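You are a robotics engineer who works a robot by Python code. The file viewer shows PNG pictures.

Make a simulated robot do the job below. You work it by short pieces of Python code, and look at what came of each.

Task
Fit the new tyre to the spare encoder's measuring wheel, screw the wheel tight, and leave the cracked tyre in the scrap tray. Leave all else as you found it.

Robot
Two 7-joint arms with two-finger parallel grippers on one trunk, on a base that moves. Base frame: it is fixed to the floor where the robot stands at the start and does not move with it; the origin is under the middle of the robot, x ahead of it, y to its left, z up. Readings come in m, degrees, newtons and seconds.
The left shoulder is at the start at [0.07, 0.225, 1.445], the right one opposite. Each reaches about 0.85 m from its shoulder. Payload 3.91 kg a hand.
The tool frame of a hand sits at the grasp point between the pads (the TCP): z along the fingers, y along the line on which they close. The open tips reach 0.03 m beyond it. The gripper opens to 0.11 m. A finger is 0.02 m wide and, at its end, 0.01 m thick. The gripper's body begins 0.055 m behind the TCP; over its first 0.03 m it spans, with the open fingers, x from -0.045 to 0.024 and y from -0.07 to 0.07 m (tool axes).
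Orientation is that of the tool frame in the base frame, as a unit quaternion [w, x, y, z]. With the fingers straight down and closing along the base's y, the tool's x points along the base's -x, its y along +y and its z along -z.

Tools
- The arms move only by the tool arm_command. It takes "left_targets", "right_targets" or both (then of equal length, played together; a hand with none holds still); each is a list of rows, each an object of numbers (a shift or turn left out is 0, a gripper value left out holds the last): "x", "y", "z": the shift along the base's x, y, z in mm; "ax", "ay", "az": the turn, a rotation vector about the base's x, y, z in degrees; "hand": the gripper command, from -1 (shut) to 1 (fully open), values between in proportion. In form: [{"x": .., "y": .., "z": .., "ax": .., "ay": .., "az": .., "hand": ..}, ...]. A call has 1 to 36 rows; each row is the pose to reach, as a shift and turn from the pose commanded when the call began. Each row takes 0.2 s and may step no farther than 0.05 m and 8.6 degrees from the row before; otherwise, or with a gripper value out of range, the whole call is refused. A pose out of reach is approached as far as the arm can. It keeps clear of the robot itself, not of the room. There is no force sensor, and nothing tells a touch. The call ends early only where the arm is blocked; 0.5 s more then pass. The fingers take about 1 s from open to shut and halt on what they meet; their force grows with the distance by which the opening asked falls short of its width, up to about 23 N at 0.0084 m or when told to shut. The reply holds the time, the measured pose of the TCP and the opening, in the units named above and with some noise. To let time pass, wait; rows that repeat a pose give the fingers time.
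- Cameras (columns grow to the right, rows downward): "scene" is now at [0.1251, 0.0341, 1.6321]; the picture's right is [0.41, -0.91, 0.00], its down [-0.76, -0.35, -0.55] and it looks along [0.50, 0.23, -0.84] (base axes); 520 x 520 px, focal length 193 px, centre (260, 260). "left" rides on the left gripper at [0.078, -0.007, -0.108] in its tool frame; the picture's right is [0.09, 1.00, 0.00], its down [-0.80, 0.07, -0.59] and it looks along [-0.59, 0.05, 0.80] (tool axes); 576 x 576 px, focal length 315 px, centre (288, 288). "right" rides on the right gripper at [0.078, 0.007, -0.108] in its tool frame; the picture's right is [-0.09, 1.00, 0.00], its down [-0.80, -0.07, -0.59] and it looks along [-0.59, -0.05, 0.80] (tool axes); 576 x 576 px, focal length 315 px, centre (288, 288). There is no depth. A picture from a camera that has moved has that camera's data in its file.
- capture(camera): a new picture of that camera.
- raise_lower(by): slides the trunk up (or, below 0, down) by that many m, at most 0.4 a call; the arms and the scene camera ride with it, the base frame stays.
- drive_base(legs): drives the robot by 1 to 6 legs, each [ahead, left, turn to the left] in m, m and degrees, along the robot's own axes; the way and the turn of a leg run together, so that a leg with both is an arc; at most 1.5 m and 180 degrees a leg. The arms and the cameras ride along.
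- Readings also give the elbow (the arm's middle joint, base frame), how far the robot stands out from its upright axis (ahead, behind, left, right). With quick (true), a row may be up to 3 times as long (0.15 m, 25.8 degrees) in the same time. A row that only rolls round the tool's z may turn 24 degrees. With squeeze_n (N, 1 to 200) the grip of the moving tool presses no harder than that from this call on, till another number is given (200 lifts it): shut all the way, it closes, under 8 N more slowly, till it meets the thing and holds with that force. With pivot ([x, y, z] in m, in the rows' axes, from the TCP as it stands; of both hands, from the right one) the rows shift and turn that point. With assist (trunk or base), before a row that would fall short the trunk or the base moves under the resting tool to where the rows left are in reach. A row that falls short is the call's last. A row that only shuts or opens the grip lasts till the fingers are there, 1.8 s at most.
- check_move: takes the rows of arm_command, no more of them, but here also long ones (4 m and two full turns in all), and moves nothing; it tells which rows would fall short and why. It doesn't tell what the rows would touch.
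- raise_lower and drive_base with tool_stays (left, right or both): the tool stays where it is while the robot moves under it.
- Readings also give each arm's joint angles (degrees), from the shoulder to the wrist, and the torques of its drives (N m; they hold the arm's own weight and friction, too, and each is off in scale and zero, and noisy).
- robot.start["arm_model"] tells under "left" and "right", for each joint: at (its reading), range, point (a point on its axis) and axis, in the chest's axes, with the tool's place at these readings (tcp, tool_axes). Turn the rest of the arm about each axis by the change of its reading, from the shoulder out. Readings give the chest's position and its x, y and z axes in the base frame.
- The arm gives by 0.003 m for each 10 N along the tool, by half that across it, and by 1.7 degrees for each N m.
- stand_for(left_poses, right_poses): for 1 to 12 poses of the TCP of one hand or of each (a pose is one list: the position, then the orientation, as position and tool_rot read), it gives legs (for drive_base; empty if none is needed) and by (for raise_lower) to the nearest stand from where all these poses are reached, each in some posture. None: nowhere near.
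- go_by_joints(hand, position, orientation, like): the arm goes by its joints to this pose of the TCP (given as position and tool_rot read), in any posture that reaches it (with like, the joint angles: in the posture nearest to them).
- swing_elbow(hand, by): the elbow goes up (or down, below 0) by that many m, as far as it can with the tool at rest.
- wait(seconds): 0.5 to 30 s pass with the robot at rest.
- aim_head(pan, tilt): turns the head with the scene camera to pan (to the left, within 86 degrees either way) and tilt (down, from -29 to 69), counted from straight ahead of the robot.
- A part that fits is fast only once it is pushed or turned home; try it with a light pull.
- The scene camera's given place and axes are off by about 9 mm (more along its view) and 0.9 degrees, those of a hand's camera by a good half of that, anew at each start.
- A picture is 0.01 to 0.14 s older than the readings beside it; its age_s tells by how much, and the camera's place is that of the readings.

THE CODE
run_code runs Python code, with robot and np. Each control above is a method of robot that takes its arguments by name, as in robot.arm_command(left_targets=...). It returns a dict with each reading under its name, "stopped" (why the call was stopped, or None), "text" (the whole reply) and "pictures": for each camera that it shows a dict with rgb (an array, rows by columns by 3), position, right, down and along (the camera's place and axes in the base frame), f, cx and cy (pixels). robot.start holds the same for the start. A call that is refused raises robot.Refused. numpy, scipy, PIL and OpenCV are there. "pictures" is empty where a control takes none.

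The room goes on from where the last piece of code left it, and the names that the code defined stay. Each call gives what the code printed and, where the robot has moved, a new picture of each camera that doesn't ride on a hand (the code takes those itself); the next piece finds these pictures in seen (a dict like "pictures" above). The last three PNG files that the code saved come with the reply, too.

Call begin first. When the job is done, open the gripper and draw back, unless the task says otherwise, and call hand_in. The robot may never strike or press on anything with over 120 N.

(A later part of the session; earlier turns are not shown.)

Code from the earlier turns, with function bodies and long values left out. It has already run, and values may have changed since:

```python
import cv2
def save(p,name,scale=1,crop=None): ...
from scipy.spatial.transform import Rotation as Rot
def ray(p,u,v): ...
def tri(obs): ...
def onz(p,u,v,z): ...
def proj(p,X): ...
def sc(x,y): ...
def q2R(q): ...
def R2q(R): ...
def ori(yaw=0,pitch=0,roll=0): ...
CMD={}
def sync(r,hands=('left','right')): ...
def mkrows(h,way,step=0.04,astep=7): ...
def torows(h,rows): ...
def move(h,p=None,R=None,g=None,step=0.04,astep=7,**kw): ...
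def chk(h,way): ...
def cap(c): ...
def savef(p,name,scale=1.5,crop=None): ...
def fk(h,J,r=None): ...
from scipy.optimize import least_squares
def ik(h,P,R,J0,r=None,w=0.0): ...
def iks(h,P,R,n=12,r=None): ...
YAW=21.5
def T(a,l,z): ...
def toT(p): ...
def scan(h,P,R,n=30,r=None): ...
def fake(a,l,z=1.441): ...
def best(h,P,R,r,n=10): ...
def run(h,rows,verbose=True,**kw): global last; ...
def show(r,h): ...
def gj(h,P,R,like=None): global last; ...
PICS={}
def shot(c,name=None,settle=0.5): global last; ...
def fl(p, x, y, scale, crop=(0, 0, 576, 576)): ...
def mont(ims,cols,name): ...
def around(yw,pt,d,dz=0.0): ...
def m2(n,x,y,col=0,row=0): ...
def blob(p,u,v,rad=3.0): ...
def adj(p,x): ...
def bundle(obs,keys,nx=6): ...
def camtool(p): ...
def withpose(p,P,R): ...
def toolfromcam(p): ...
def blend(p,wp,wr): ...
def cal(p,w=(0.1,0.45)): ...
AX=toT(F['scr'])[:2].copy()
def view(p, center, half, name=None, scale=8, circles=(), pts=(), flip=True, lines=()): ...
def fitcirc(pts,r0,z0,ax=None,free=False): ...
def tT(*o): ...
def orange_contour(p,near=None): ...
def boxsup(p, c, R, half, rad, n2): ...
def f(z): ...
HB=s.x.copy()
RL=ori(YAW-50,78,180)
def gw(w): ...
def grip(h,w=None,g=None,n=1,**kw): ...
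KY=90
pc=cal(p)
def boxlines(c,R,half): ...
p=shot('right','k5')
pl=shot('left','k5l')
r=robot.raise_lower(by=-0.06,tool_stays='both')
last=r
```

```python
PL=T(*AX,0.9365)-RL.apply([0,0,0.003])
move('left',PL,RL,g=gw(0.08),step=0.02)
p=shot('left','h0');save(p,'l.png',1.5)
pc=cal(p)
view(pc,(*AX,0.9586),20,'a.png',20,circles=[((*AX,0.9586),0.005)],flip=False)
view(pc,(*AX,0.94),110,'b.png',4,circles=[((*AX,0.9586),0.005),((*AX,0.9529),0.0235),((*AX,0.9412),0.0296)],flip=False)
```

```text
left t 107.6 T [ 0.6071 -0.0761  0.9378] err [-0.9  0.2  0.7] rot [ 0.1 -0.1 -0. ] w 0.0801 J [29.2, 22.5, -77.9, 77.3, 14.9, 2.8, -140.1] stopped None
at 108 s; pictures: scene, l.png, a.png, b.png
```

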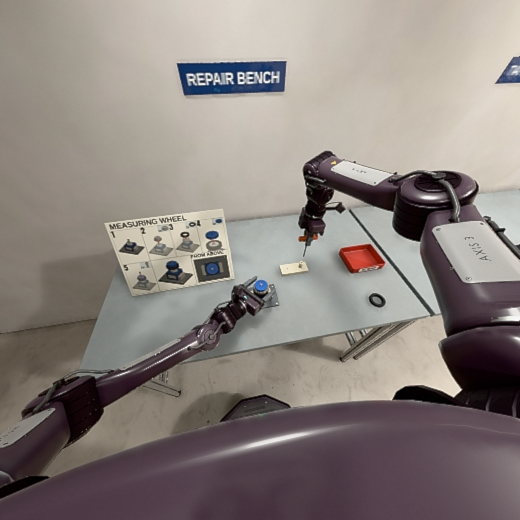

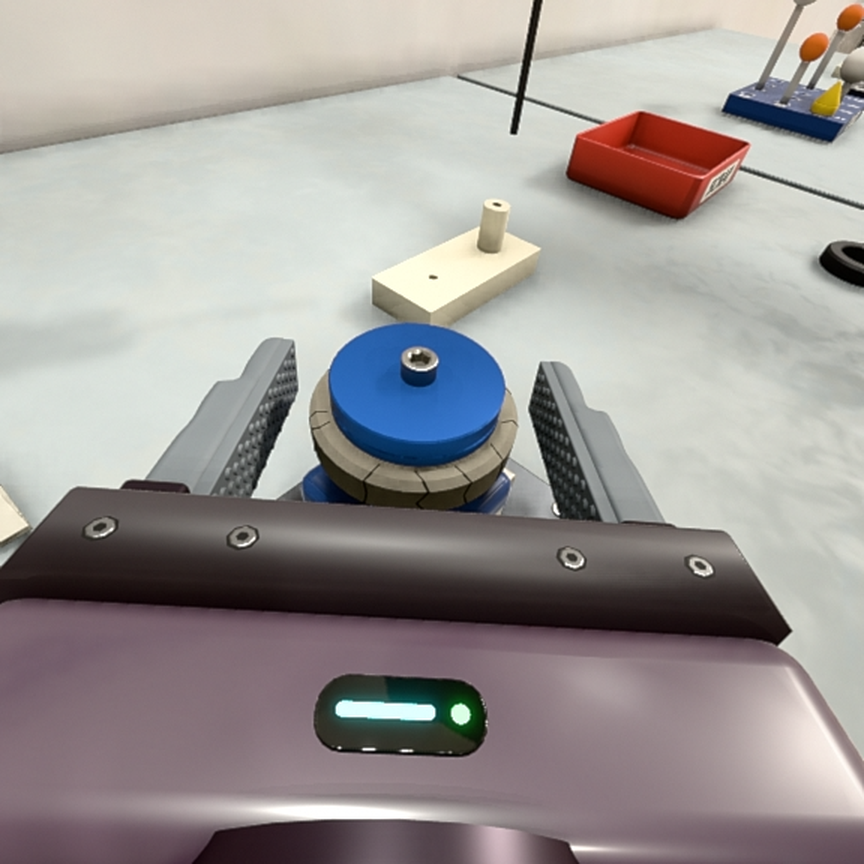

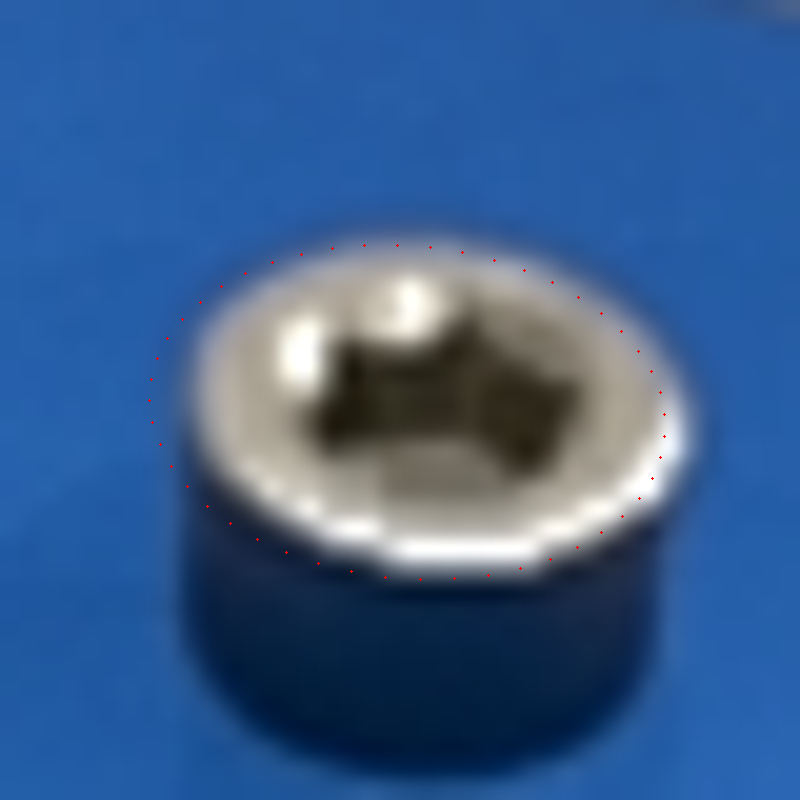

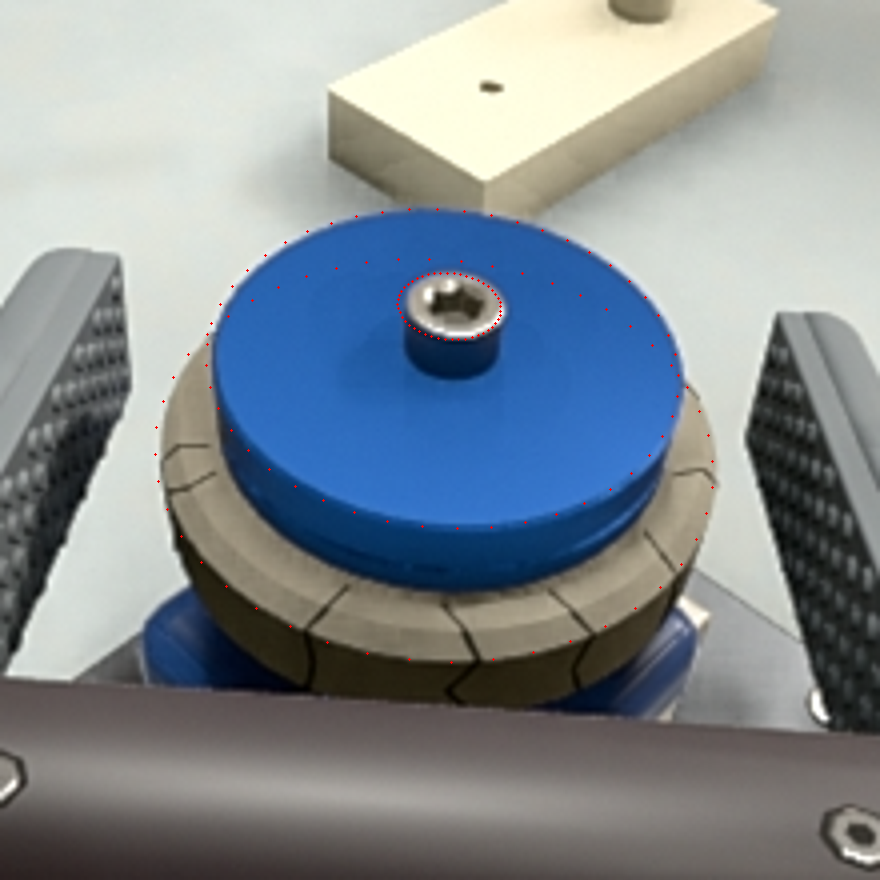

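```python
view(pc,(*AX,0.9586),20,None,20,flip=False);b=view.back
cen=toT(onz(*b(440,405),0.9586))
for q in [(340,335),(472,305),(585,382),(540,480),(385,495),(305,440)]:
    X=toT(onz(*b(*q),0.958))-cen;print(np.round(X*1000,1),np.degrees(np.arctan2(X[1],X[0]))%60)
o,d=ray(pc,514/1.5,133/1.5);P=CMD['right'][0]
t=np.linalg.lstsq(d[:2,None],(P-o)[:2],rcond=None)[0][0];print('tip',toT(o+t*d),toT(P))
grip('left',0.064);grip('left',g=-1,n=2)
p=shot('left','h1');save(p,'l.png',1.5)
```

```text
[ 3.2 -0.7 -0.6] 47.984302346492434
[ 2.1 -3.3 -0.6] 2.285551838452399
[-1.  -3.2 -0.6] 12.377193702717037
[-2.4 -0.3 -0.6] 7.9790912057535195
[-0.6  2.2 -0.6] 45.843543754050245
[ 1.5  2.1 -0.6] 54.475016675630485
tip [ 0.7166 -0.2804  0.9509] [ 0.7186 -0.2792  1.06  ]
left t 108.9 T [ 0.6085 -0.0763  0.9376] err [ 0.5 -0.1  0.5] rot [0.3 0.2 0. ] w 0.0641 J [29.2, 22.7, -77.9, 77.5, 14.8, 2.7, -140.1] stopped None
left t 110.6 T [ 0.6086 -0.0764  0.9375] err [ 0.6 -0.1  0.4] rot [ 0.3  0.2 -0.1] w 0.059 J [29.2, 22.7, -77.9, 77.4, 14.8, 2.7, -140.1] stopped None
at 111 s; pictures: scene, l.png
```

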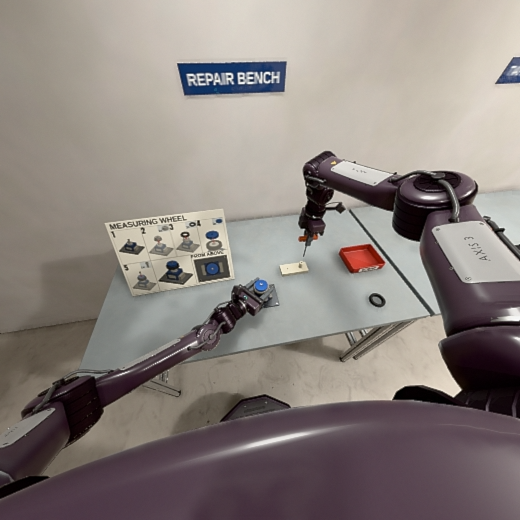

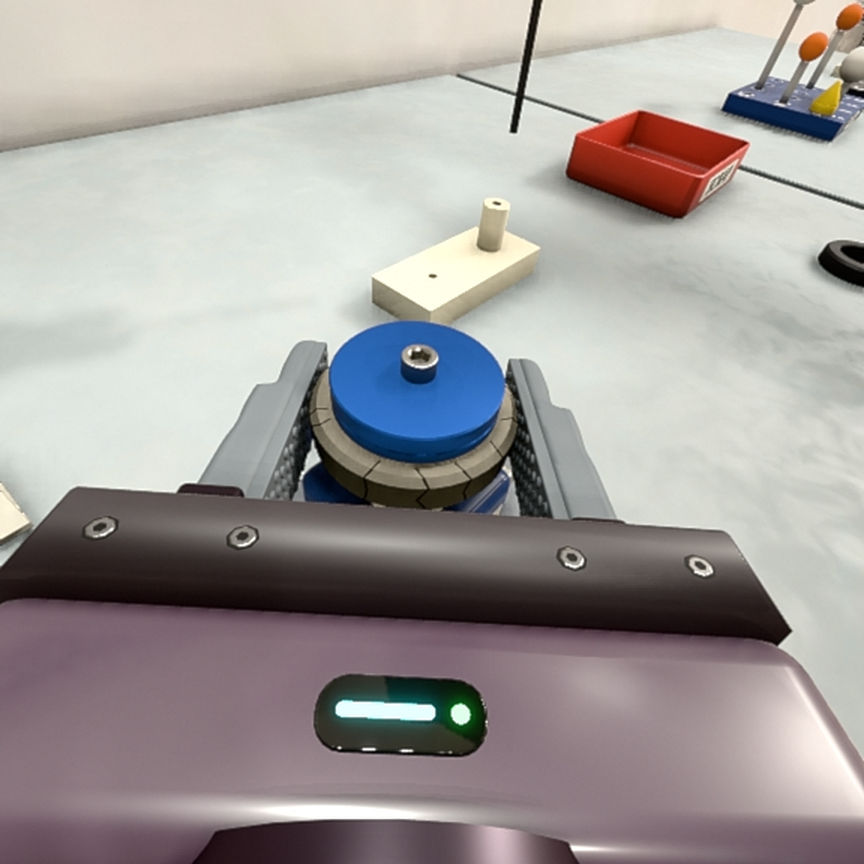

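```python
move('right',T(0.70,-0.25,1.10))
move('right',T(*AX,1.10))
move('right',T(*AX,1.078),step=0.01)
def roll(h,deg,step=20,dz=0,g=None,**kw):
    P,R=CMD[h];n=int(np.ceil(abs(deg)/step))
    rows=[(P+np.array([0,0,dz*i/n]),Rot.from_euler('z',deg*i/n,degrees=True)*R,g) for i in range(1,n+1)]
    # rotation vectors beyond 180 deg: split calls
    per=max(1,int(170//(abs(deg)/n)))
    for i in range(0,n,per): r=run(h,rows[i:i+per],verbose=(i+per>=n),**kw)
    return r
ims=[]
for i,dy in enumerate([0,90,90,-270]):
    if dy: roll('right',dy)
    p=shot('left',f'tp{i}');p['rt']=(np.array(last['right_position']),q2R(last['right_tool_rot']),CMD['right'][0].copy(),CMD['right'][1])
    ims.append(view(cal(p),(279,220),36,None,8,flip=False))
mont(ims,2,'m.png')
```

```text
right t 112.7 T [ 0.7004 -0.2505  1.1015] err [ 0.4 -0.5  1.5] rot [0.1 0.2 0. ] w 0.0152 J [101.6, 27.9, -117.7, 59.3, -75.7, 20.2, 31.2] stopped None
right t 114.8 T [ 0.6096 -0.0789  1.0987] err [-0.3 -0.4 -1.3] rot [0.1 0.2 0.1] w 0.0152 J [104.2, 20.8, -112.5, 85.6, -73.5, 14.5, 64.1] stopped None
right t 115.8 T [ 0.6102 -0.0796  1.077 ] err [ 0.3 -1.1 -1. ] rot [0.1 0.2 0. ] w 0.0152 J [102.0, 20.3, -114.3, 84.9, -70.8, 13.0, 64.2] stopped None
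right t 117.8 T [ 0.6086 -0.0773  1.0776] err [-1.3  1.2 -0.4] rot [-0.1  0.1 -0.2] w 0.0152 J [109.8, 16.4, -126.1, 87.5, -60.6, 20.1, -19.8] stopped None
right t 119.7 T [ 0.6089 -0.0772  1.0773] err [-1.   1.3 -0.7] rot [-0.2  0.   0. ] w 0.0152 J [111.4, 15.6, -128.1, 88.1, -58.6, 21.4, -108.7] stopped None
right t 123.9 T [ 0.6102 -0.0796  1.0783] err [ 0.3 -1.1  0.3] rot [-0.1  0.2  0.2] w 0.0152 J [100.1, 20.9, -111.0, 84.4, -73.7, 11.0, 152.9] stopped None
at 124 s; pictures: scene, m.png
```

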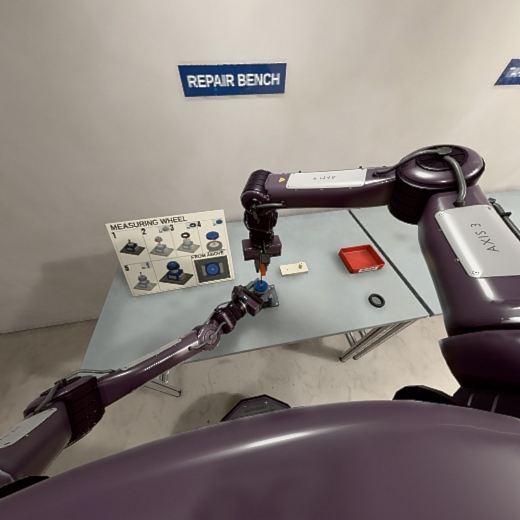

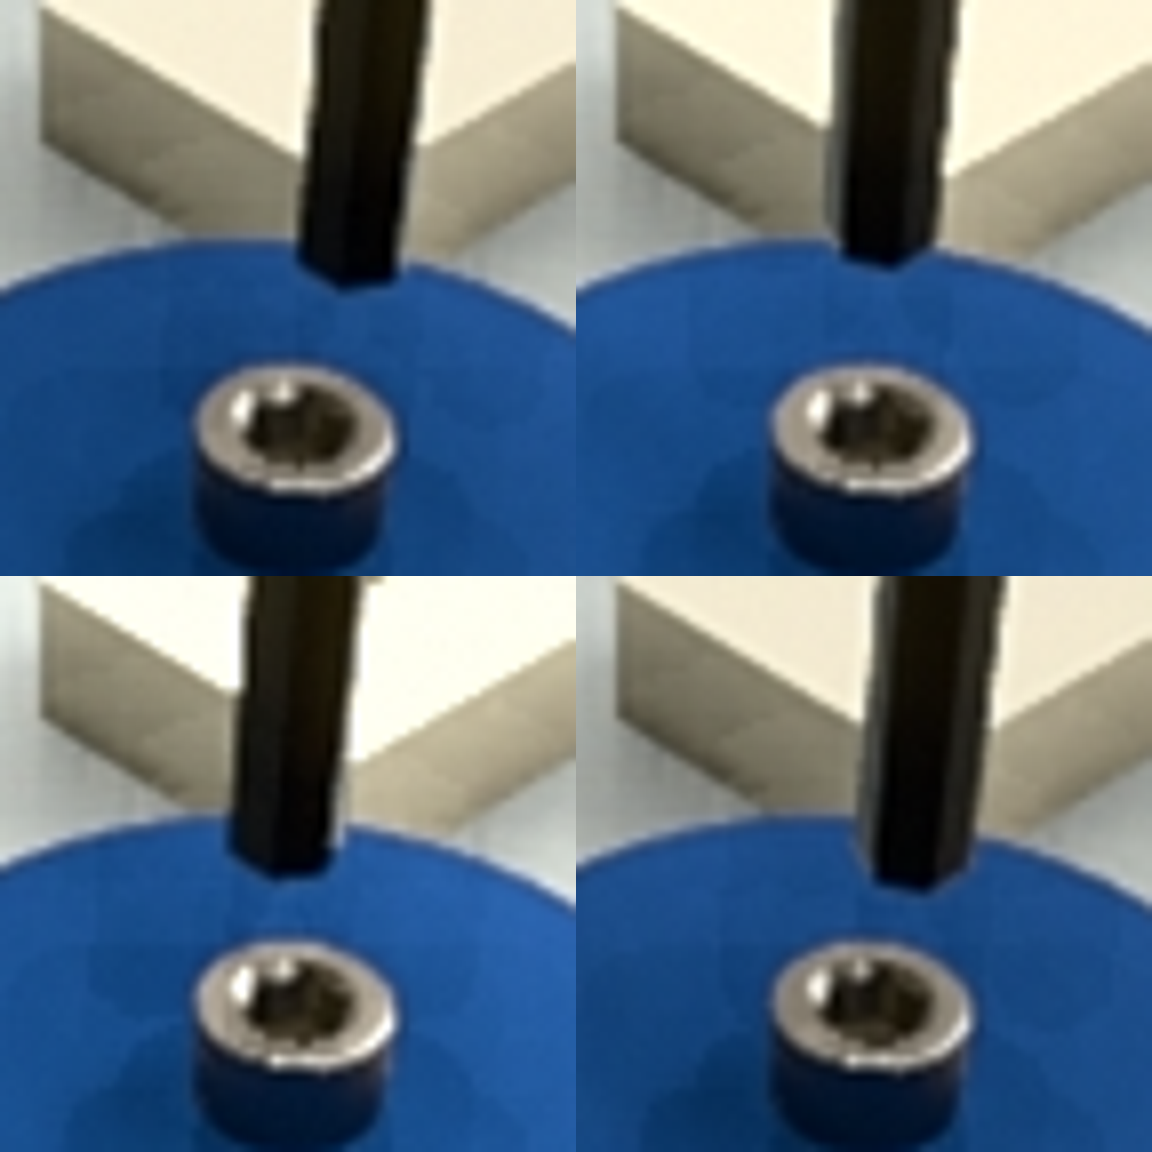

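```python
def anchor(p,uv,X):
    # shift camera across the line of sight so that X projects on uv
    o,d=ray(p,*uv);q=dict(p);v=X-o;q['position']=o+(v-d*(v@d));return q
def z2(x,y): return np.array([243+(x+.5)/8,184+(y+.5)/8])
SCR=T(*AX,0.9586)
LC=anchor(cal('tp0'),z2(297,428),SCR);print((LC['position']-cal('tp0')['position'])*1000)
cor={0:[(297,262),(342,293),(398,279)],1:[(246,232),(266,263),(320,272),(359,250)],2:[(228,272),(275,307),(330,293),(343,262)],3:[(281,270),(301,307),(354,317),(396,293)]}
for wt in [0,0.5,1]:
  best_=None
  for a0 in [0,20,40]:
    def f(z):
        out=[]
        for i in cor:
            Pm,Rm,Pc,Rc=PICS[f'tp{i}']['rt'];P=Pc+wt*(Pm-Pc);R=Rot.from_rotvec(wt*(Rm*Rc.inv()).as_rotvec())*Rc
            H=np.array([proj(LC,P+R.apply(z[:3]+z[4]*np.array([np.cos(z[3]+k*np.pi/3),np.sin(z[3]+k*np.pi/3),0]))) for k in range(6)])
            for q in cor[i]:
                e=H-z2(*q);out+=list(e[np.argmin(np.linalg.norm(e,axis=1))])
        return np.array(out)
    s=least_squares(f,[0,-0.001,0.109,np.radians(a0),0.0029],x_scale=[.001,.001,.001,.3,.001])
    if best_ is None or s.cost<best_.cost:best_=s
  s=best_;print(wt,s.x[:3]*1000,np.degrees(s.x[3]),s.x[4],np.sqrt(np.mean(s.fun**2)));print(np.round(s.fun,1))
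```

```text
[-0.1717  0.4981 -0.4843]
0 [  1.5717   0.5809 109.6055] 23.584050963335716 0.002676505272942837 0.6142414586965299
[-0.7  0.2 -0.4 -0.7 -0.7 -0.4 -1.1  0.1 -0.6  0.4 -0.1  0.2 -0.7 -0.3
 -0.3  0.9 -0.2 -0.4 -0.3 -0.1 -1.3 -0.6 -1.3  0.5 -0.8  0.2  0.  -0.2
 -1.  -0.6]
0.5 [  1.5441  -0.0766 110.0089] 60.21390268388216 0.0025638287304268026 1.719194071230346
[ 0.6  2.1  1.8 -0.4 -0.6 -1.5  0.7  1.6 -1.8 -2.3  3.1 -1.1 -1.8  1.7
  1.7  2.  -2.1  1.9  0.6 -2.1 -1.1  1.8  1.8  1.  -0.7 -3.6 -2.1 -1.7
 -0.6  0.4]
1 [  1.6177   0.6729 110.1183] 54.490100896963135 0.002707705326127489 1.8966975316665353
[ 0.4 -0.2 -2.3  0.2  2.2 -0.4  1.9  3.2 -0.6 -0.7 -0.6 -3.1  0.3  2.6
  0.4  3.9 -1.  -3.8 -0.6 -1.1 -2.2  2.8  1.8  1.3 -0.7 -3.4 -1.3 -1.5
  0.3  0. ]
at 124 s; pictures: none, as the robot has not moved
```

```python
def setkey(tip,handle=(0,0,0.0055)):
    global KT,KR
    KT=np.array(tip);d=KT-np.array(handle);d/=np.linalg.norm(d)
    ax=np.cross([0,0,1],d);KR=Rot.from_rotvec(ax/max(np.linalg.norm(ax),1e-9)*np.arcsin(np.linalg.norm(ax)))
setkey([0.00157,0.00058,0.1096])
def kpose(a,l,z,psi):
    R=ori(YAW+psi,0)*KR.inv();return T(a,l,z)-R.apply(KT),R
KS=dict(a=AX[0],l=AX[1],z=0.9684,psi=0.0)
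def kmove(a=None,l=None,z=None,psi=None,step=0.004,astep=8.0,hold=0,**kw):
    s0=dict(KS);s1={k:(s0[k] if v is None else v) for k,v in dict(a=a,l=l,z=z,psi=psi).items()}
    d=np.linalg.norm([s1[k]-s0[k] for k in 'alz'])
    n=max(1,int(np.ceil(d/step)),int(np.ceil(abs(s1['psi']-s0['psi'])/astep)))
    st=[{k:s0[k]+(s1[k]-s0[k])*i/n for k in s0} for i in range(1,n+1)]+[s1]*hold
    vb=kw.pop('verbose',True)
    for i in range(0,len(st),20):
        r=run('right',[(*kpose(**s),None) for s in st[i:i+20]],verbose=vb and (i+20>=len(st)),**kw);KS.update(st[i:i+20][-1])
    return r
def lz(name=None,c=(279,228),half=36,sc=8,settle=0.5):
    p=shot('left',name,settle);return view(cal(p),c,half,None,sc,flip=False)
kmove(psi=27,z=0.9645);i1=lz()
kmove(z=0.9605,step=0.002);i2=lz()
mont([i1,i2],2,'m.png')
```

```text
right t 125.5 T [ 0.61   -0.0787  1.074 ] err [ 0.2 -0.2 -0.1] rot [ 0.   0.2 -0.2] w 0.0152 J [102.0, 20.4, -115.0, 85.8, -69.5, 11.8, 128.2] stopped None
right t 126.7 T [ 0.6111 -0.0793  1.0702] err [ 1.3 -0.8  0.1] rot [ 0.   0.2 -0.3] w 0.0152 J [101.5, 20.3, -115.1, 85.5, -69.3, 11.6, 128.2] stopped None
at 127 s; pictures: scene, m.png
```

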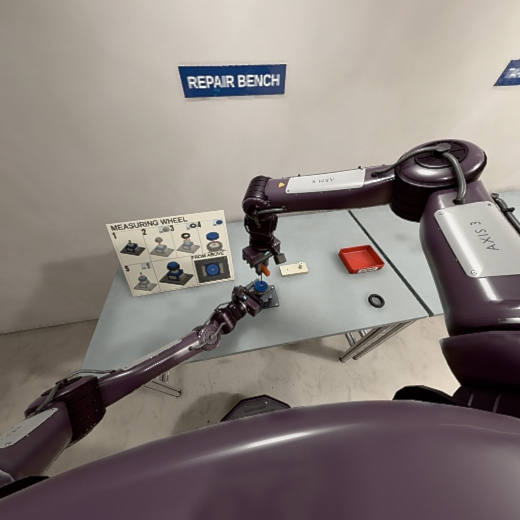

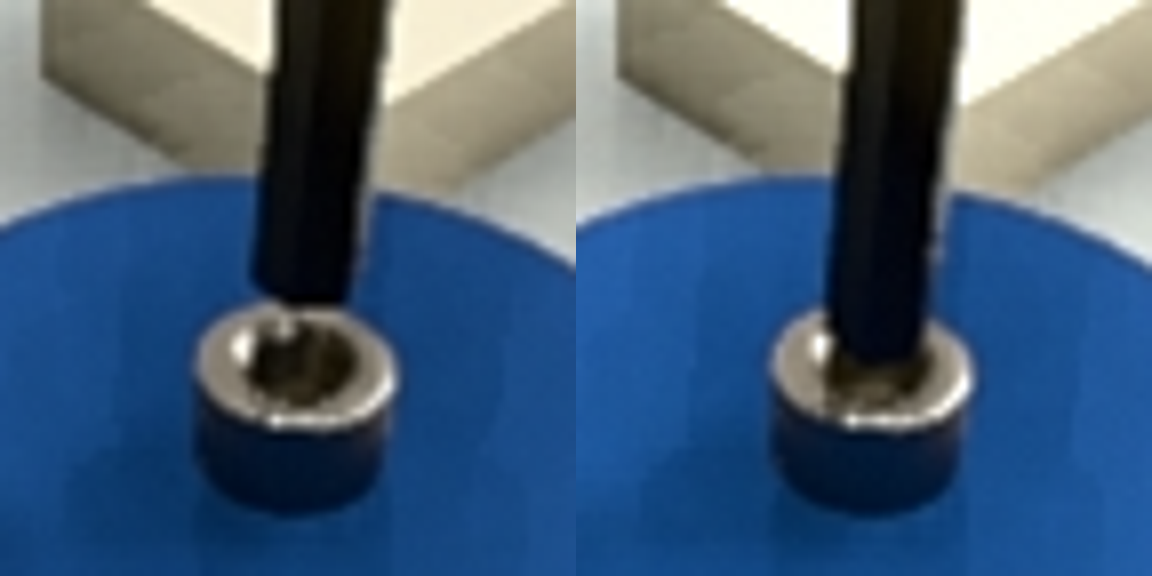

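```python
def jac(h,J):
    P0,R0_,_=fk(h,J);Jm=np.zeros((6,7))
    for i in range(7):
        J2=np.array(J,float);J2[i]+=0.1;P,R,_=fk(h,J2)
        Jm[:3,i]=(P-P0)/np.radians(0.1);Jm[3:,i]=(R*R0_.inv()).as_rotvec()/np.radians(0.1)
    return Jm
def tq(h='right',n=2):
    global last
    t=[]
    for i in range(n): last=robot.wait(seconds=0.5);t.append(last[h+'_joint torques'])
    return np.mean(t,0)
def force(t,t0,h='right'):
    Jm=jac(h,last[h+'_joint angles'])
    w=np.array([1,1,1,1,3,3,5.])
    f=np.linalg.lstsq((Jm[:3].T)*w[:,None],-(t-t0)*w,rcond=None)[0];return np.round(toT(f),1)
t0=tq();print(t0);ims=[]
for z in [0.959,0.9575,0.956,0.9545]:
    kmove(z=z);t=tq();print(z,t-t0,force(t,t0));ims.append(lz(settle=0))
mont(ims,2,'m.png')
```

```text
[17.475  0.38   7.02  -1.675  0.015  0.025  0.005]
right t 128.7 T [ 0.6092 -0.0775  1.0684] err [-0.6  1.1 -0.2] rot [ 0.   0.2 -0.3] w 0.0152 J [101.4, 20.3, -115.1, 85.6, -69.2, 11.4, 128.3] stopped None
0.959 [ 0.045 -0.07  -0.075  0.3   -0.01  -0.005  0.01 ] [ 0.2 -0.  -0. ]
right t 130.2 T [ 0.6099 -0.0776  1.0668] err [ 0.1  0.9 -0.3] rot [-0.1 -0.  -0.3] w 0.0152 J [101.2, 20.2, -115.2, 85.5, -69.1, 11.1, 128.3] stopped None
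0.9575 [-1.185 -0.55   0.035  0.835  0.1    0.31   0.   ] [ 1.4 -1.1  1.5]
right t 131.7 T [ 0.6103 -0.0797  1.0654] err [ 0.6 -1.2 -0.2] rot [ 0.2  0.1 -0.3] w 0.0152 J [101.0, 20.4, -115.2, 85.5, -68.8, 11.0, 128.2] stopped None
0.956 [-0.295  0.11  -0.33   0.175 -0.225  0.1    0.005] [0.8 0.6 0.1]
right t 133.1 T [ 0.6106 -0.0799  1.065 ] err [ 0.8 -1.3  0.9] rot [ 0.   0.2 -0.3] w 0.0152 J [100.9, 20.2, -115.2, 85.1, -68.9, 11.2, 128.0] stopped None
0.9545 [-1.445 -0.52  -0.83   0.24   0.015 -0.015 -0.01 ] [-0.  -0.3  3.3]
at 134 s; pictures: scene, m.png
```

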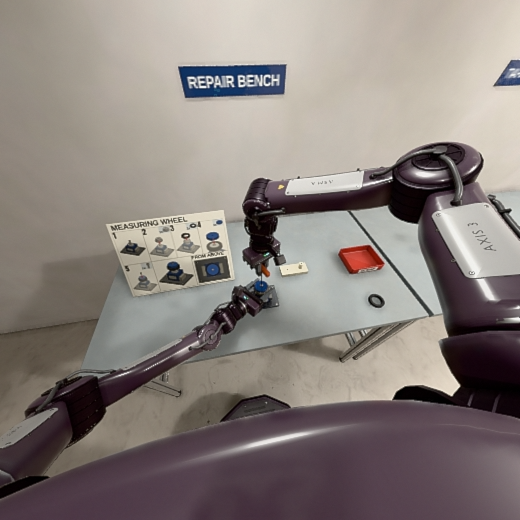

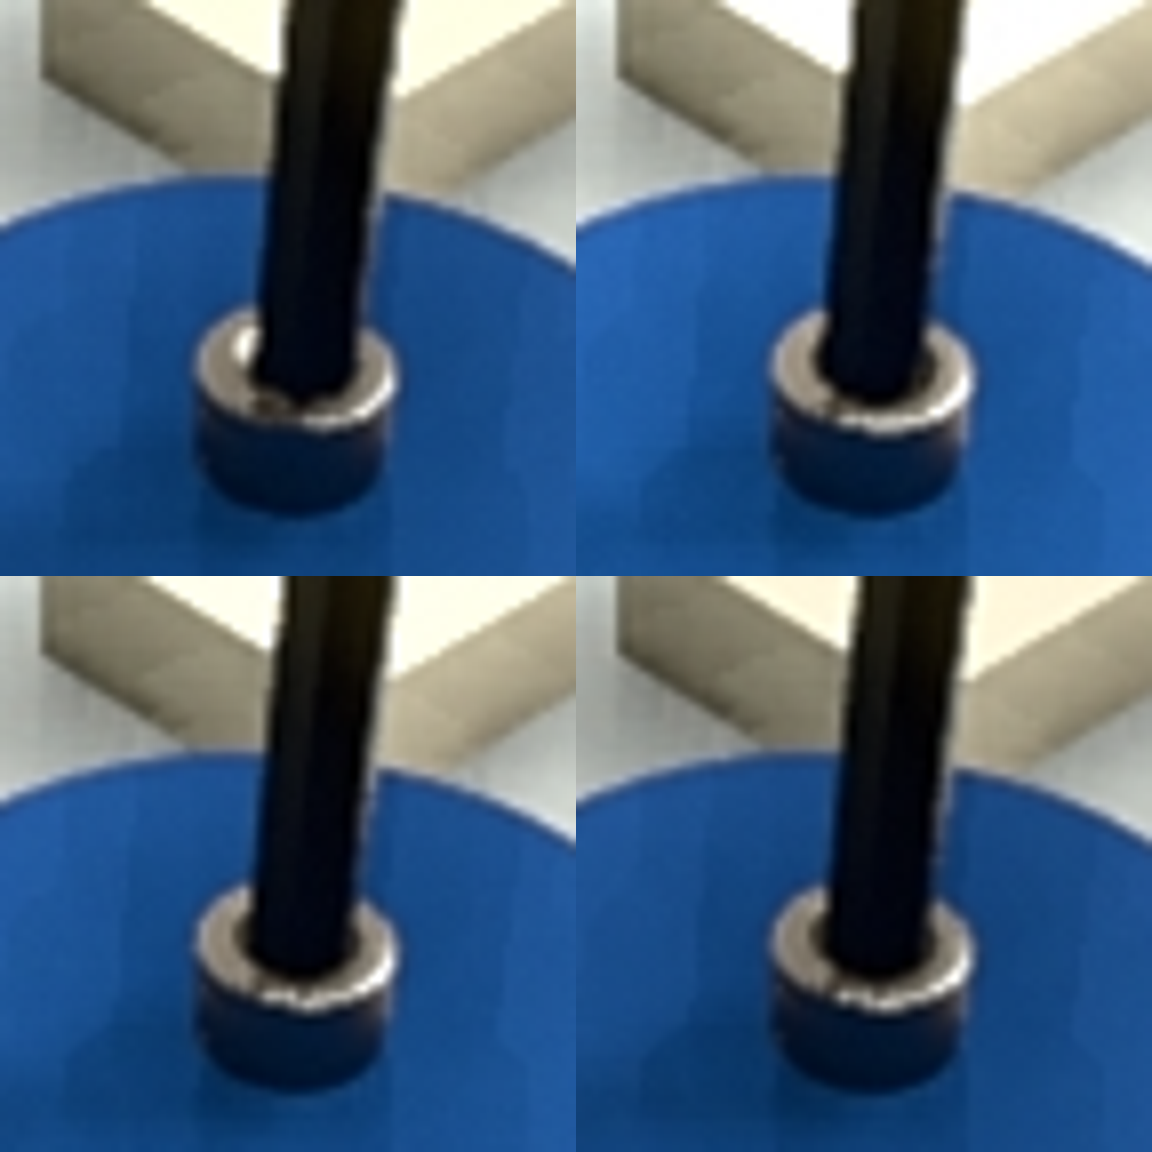

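```python
kmove(z=0.9538);t=tq();print(t-t0,force(t,t0))
ims=[lz(c=(279,262),half=72,sc=4,settle=0)]
for ps in [35,43,51,67,91]:
    kmove(psi=ps);t=tq();print(ps,t-t0,force(t,t0),last['left_joint torques']);ims.append(lz(c=(279,262),half=72,sc=4,settle=0))
mont(ims,3,'m.png')
```

```text
right t 134.7 T [ 0.6102 -0.0796  1.065 ] err [ 0.4 -1.1  1.6] rot [-0.1  0.1 -0.3] w 0.0152 J [100.9, 20.2, -115.2, 85.3, -68.9, 10.9, 128.2] stopped None
[-1.89  -0.35  -1.06   0.475  0.13  -0.045 -0.01 ] [-0.3 -0.5  4.5]
right t 136.3 T [ 0.6106 -0.0795  1.065 ] err [ 0.9 -1.   1.6] rot [-0.   0.2  0.1] w 0.0152 J [102.3, 19.7, -117.3, 85.4, -67.3, 12.6, 120.6] stopped None
35 [-2.075  0.06  -1.22   0.325  0.15  -0.04  -0.025] [-0.6 -0.3  5. ] [13.79, -1.57, 5.9, 5.01, 1.87, 0.8, 0.24]
right t 137.9 T [ 0.6106 -0.0794  1.065 ] err [ 0.8 -0.9  1.6] rot [-0.   0.2 -0.2] w 0.0152 J [102.9, 19.4, -118.3, 85.7, -66.4, 13.2, 113.3] stopped None
43 [-2.005 -0.15  -1.42   0.215  0.04  -0.05  -0.06 ] [-0.4 -0.   4.9] [13.36, -1.78, 5.86, 4.36, 2.42, 1.19, 0.06]
right t 139.4 T [ 0.6101 -0.0792  1.065 ] err [ 0.3 -0.7  1.6] rot [-0.3  0.  -0.3] w 0.0152 J [103.6, 19.2, -119.2, 86.2, -65.5, 13.6, 106.0] stopped None
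51 [-2.355 -0.46  -1.29   0.625  0.06   0.23  -0.045] [ 0.7 -0.6  4.8] [13.89, -1.48, 5.69, 4.71, 2.04, 1.05, 0.15]
right t 141.1 T [ 0.6104 -0.0793  1.065 ] err [ 0.6 -0.8  1.6] rot [-0.   0.3 -0.1] w 0.0152 J [106.0, 18.2, -122.6, 86.6, -62.6, 16.4, 91.1] stopped None
67 [-1.93   0.065 -1.535 -0.31   0.135 -0.15   0.   ] [-1.4  0.1  5.3] [13.86, -1.57, 5.78, 4.97, 2.03, 1.02, 0.15]
right t 143.0 T [ 0.6106 -0.0796  1.0651] err [ 0.8 -1.   1.7] rot [ 0.1  0.4 -0.1] w 0.0152 J [108.8, 16.7, -127.0, 87.3, -58.4, 19.6, 69.1] stopped None
91 [-1.945  0.185 -2.23  -0.61  -0.115 -0.24  -0.005] [-1.7  1.2  5.7] [12.44, -1.89, 4.81, 5.19, 1.58, 1.15, 0.12]
at 144 s; pictures: scene, m.png
```

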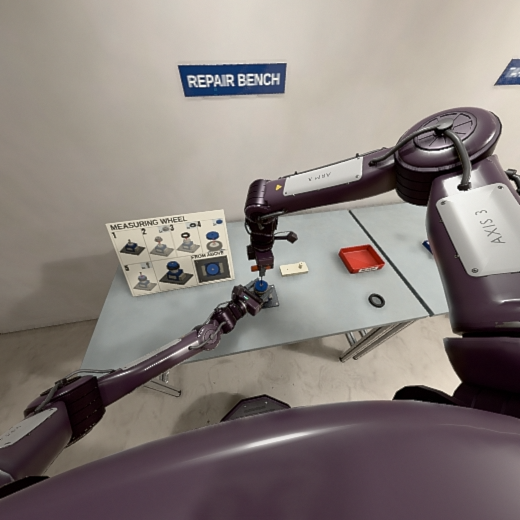

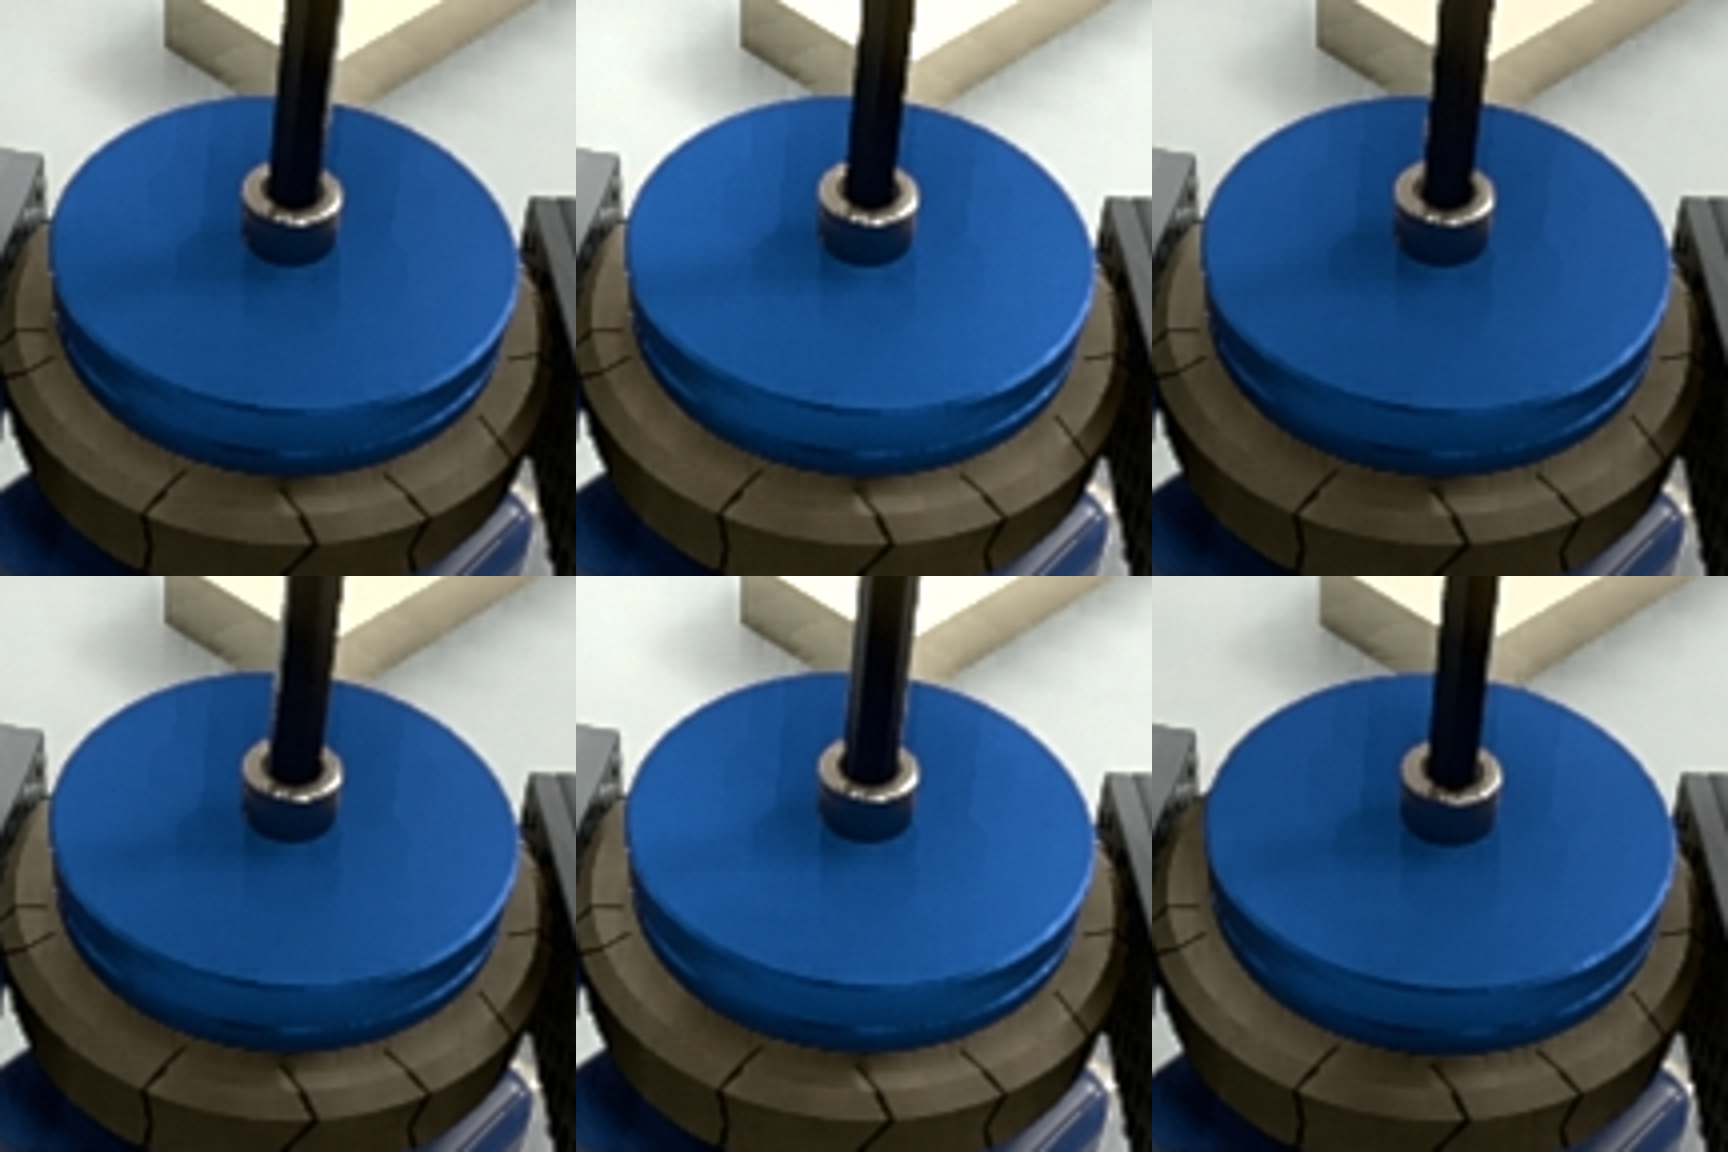

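```python
ims=[]
for ps,z in [(160,0.9542),(240,0.9544),(315,0.9546)]:
    kmove(psi=ps,z=z);t=tq();print(ps,t-t0,force(t,t0));ims.append(lz(c=(279,262),half=72,sc=4,settle=0))
mont(ims,3,'m.png')
```

```text
right t 146.1 T [ 0.6103 -0.0794  1.0653] err [ 0.3 -0.8  1.5] rot [-0.3  0.3  0.1] w 0.0152 J [108.3, 16.0, -126.5, 86.1, -59.9, 20.4, -0.6] stopped None
160 [-2.01   0.06  -1.66  -0.625  0.215 -0.12  -0.035] [-1.6 -0.   5.6]
right t 149.4 T [ 0.6096 -0.0794  1.0658] err [-0.3 -1.   1.8] rot [-0.  -0.3  0.1] w 0.0152 J [109.4, 15.0, -128.1, 86.8, -58.9, 20.3, -79.2] stopped None
240 [-2.38   0.055 -1.745 -0.065  0.315  0.31  -0.025] [-0.1 -0.6  5.6]
right t 152.7 T [ 0.61   -0.0783  1.065 ] err [0.2 0.1 0.8] rot [-0.2 -0.2  0.1] w 0.0152 J [111.9, 13.2, -132.0, 88.1, -54.7, 21.4, -151.5] stopped None
315 [-2.44   0.235 -1.995 -0.44   0.245  0.135  0.005] [-1.  -0.   6.2]
at 154 s; pictures: scene, m.png
```

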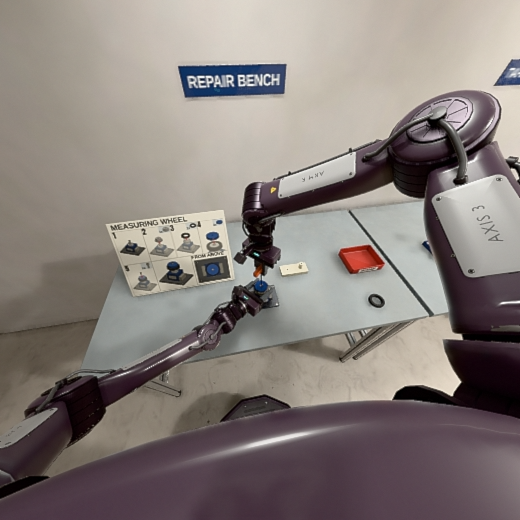

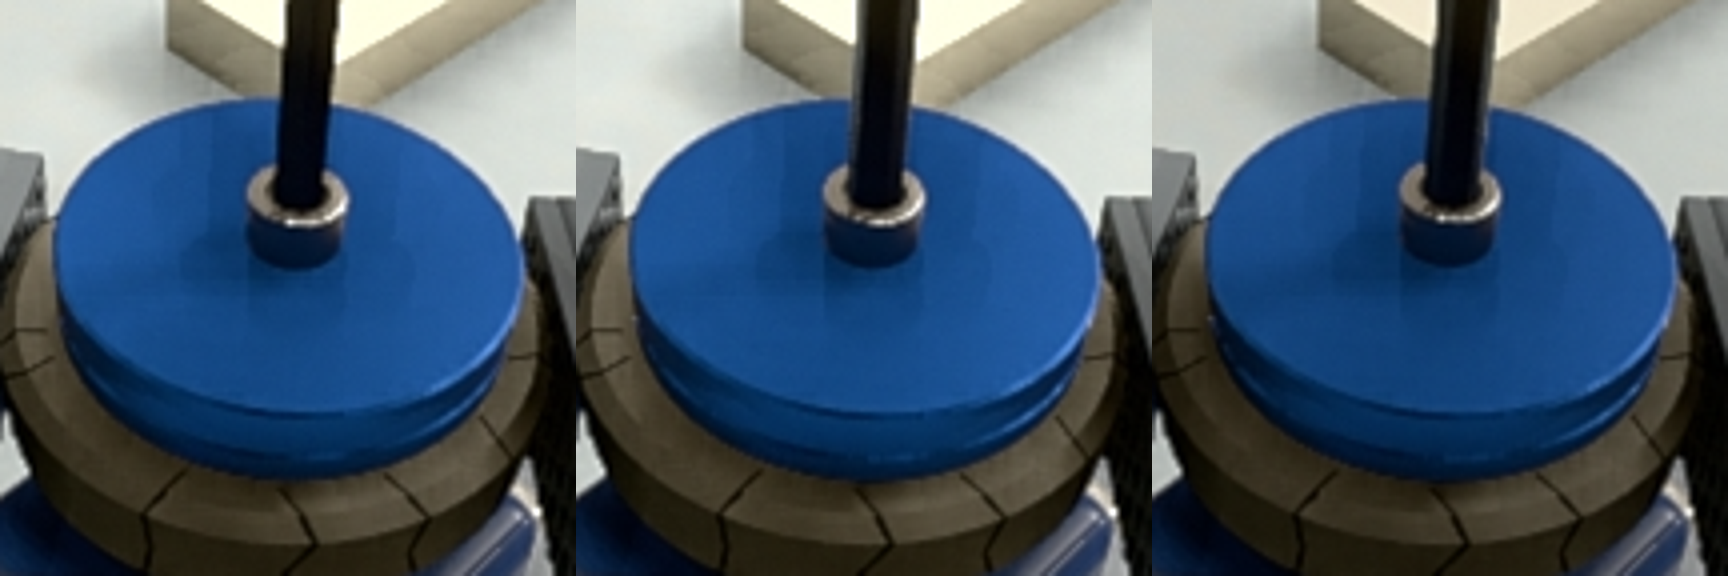

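```python
def headz(p):
    # height of head's top from the centroid of its bright/grey face (key lifted)
    pc=anchor(cal(p),z2(297,428),SCR) if False else LC
    im=p['rgb'].astype(float);u0,v0=260,190;c=im[v0:v0+70,u0:u0+40]
    m=(c[...,0]>0.8*c[...,2])&(c.sum(2)>250)
    ys,xs=np.nonzero(m);return ys,xs
def stroke_out(zin,ps0=13,ps1=313,rise=0.0008):
    kmove(z=zin+0.012,verbose=False)
    kmove(psi=ps0,astep=8.4,verbose=False)
    a=lz(c=(279,226),half=32,sc=6)
    kmove(z=zin+0.0055,verbose=False);t0=tq(n=1)
    kmove(z=zin,step=0.0015,verbose=False);t=tq(n=1);f0=force(t,t0)
    b=lz(c=(279,226),half=32,sc=6,settle=0)
    kmove(psi=ps1,z=zin+rise,astep=8.4);t=tq(n=1);f1=force(t,t0)
    c=lz(c=(279,226),half=32,sc=6,settle=0)
    print('zin',zin,f0,f1,'J7',t[6]);return [a,b,c]
ims=stroke_out(0.9548)
mont(ims,3,'m.png')
```

```text
right t 174.2 T [ 0.61   -0.0774  1.066 ] err [0.1 1.  0.8] rot [-0.1  0.2  0.4] w 0.0152 J [113.0, 12.7, -133.3, 88.3, -53.4, 22.8, -149.1] stopped None
zin 0.9548 [ 1.  -1.5  3.5] [-0.   0.   3.5] J7 0.03
at 175 s; pictures: scene, m.png
```

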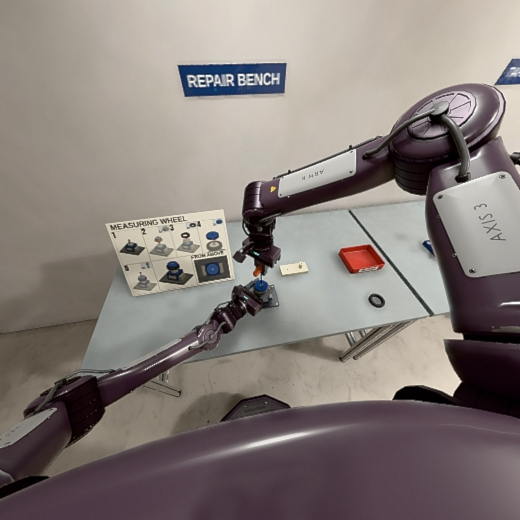

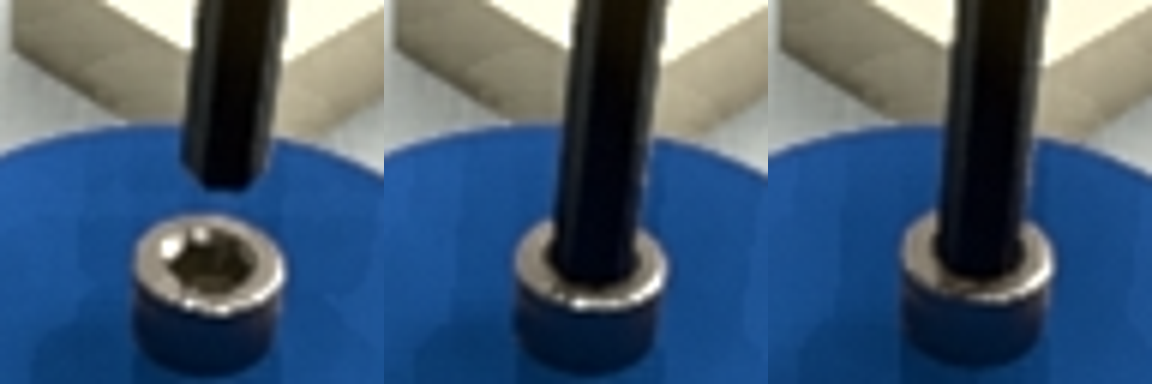

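```python
def headtop(p):
    # top-most edge of the head's face at the columns beside the key, and the left/right rim: use the lowest bright (non-blue) row in the middle
    im=cv2.resize(p['rgb'].astype(np.float32),None,fx=4,fy=4,interpolation=cv2.INTER_CUBIC)
    c=im[200*4:262*4,274*4:288*4].mean(1)
    s=c[:,0];i=np.nonzero(s>70)[0].max()
    return 200+(i+0.5)/4
def hz(p): 
    v=headtop(p);o,d=ray(LC,281,v);A=T(*AX,0)[:2]
    dd=np.linalg.norm(A-o[:2])-0.005;return o[2]+d[2]*dd/np.linalg.norm(d[:2])
print(hz(PICS['tp0']),hz(shot('left',None,0)))
ims=[]
for k in range(2):
    ims+=stroke_out(KS['z']);print(hz(shot('left',None,0)))
mont(ims,3,'m.png')
```

```text
0.9589842536558572 0.959715151204763
right t 195.0 T [ 0.6094 -0.0787  1.0675] err [-0.4 -0.3  1.5] rot [-0.3 -0.1 -0. ] w 0.0152 J [112.1, 13.2, -131.9, 88.2, -54.9, 21.5, -149.3] stopped None
zin 0.9556 [ 0.9 -0.9  2.9] [-0.4  0.2  4.4] J7 0.06
0.9604393721469818
right t 215.6 T [ 0.6094 -0.0791  1.0681] err [-0.4 -0.6  1.3] rot [-0.1  0.  -0. ] w 0.0152 J [111.1, 14.3, -130.1, 88.0, -56.7, 20.5, -150.4] stopped None
zin 0.9564 [ 0.4 -1.3  2.7] [ 0.3 -0.3  4.2] J7 0.04
0.9612759785264584
at 216 s; pictures: scene, m.png
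```

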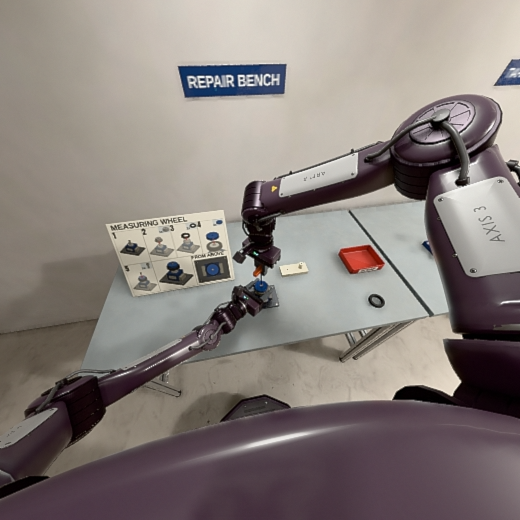

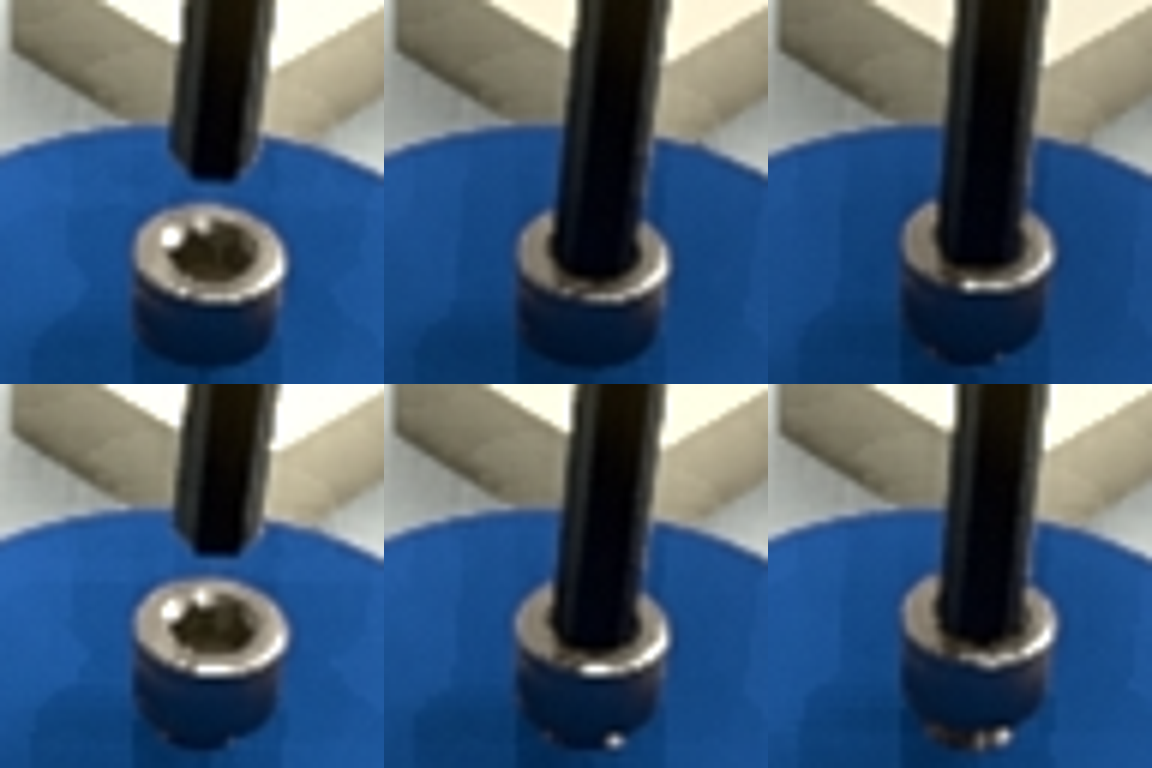

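```python
def headtop(p):
    im=cv2.resize(p['rgb'].astype(np.float32),None,fx=4,fy=4,interpolation=cv2.INTER_CUBIC)
    s=im[195*4:262*4,276*4:286*4].mean(1)[:,0]
    s2=im[195*4:262*4,268*4:273*4].mean(1)[:,0]
    # start from the rim's brightest row below the block, go down to the dark side
    j=np.nonzero((s2>90)&(np.arange(len(s2))>4*22))[0].min() if False else None
    i0=4*(217-195);seg=s[i0:];k=np.nonzero(seg>90)[0].min()
    while seg[k]>70:k+=1
    return 217+k/4
H=[hz(shot('left',None,0))];ims=[]
for k in range(3):
    ims+=stroke_out(KS['z']);H.append(hz(shot('left',None,0)));print(H)
    if H[-1]-H[-2]<0.0004:break
mont(ims,3,'m.png')
```

```text
right t 237.3 T [ 0.6098 -0.079   1.0676] err [-0.  -0.6 -0. ] rot [-0.1  0.   0.3] w 0.0152 J [112.1, 13.2, -131.8, 88.1, -54.9, 21.8, -149.6] stopped None
zin 0.9572 [ 0.7 -1.1  4.4] [-1.5 -1.2  6.7] J7 0.01
[np.float64(0.9612165152104752), np.float64(0.961809128573652)]
right t 258.1 T [ 0.6096 -0.0774  1.068 ] err [-0.3  1.  -0.4] rot [-0.3 -0.4  0.1] w 0.0152 J [112.7, 13.1, -132.3, 88.9, -54.3, 21.5, -148.8] stopped None
zin 0.9580000000000001 [ 0.8 -1.   1.8] [-0.4 -0.2  4.7] J7 0.01
[np.float64(0.9612165152104752), np.float64(0.961809128573652), np.float64(0.9619271148505949)]
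at 259 s; pictures: scene, m.png
```

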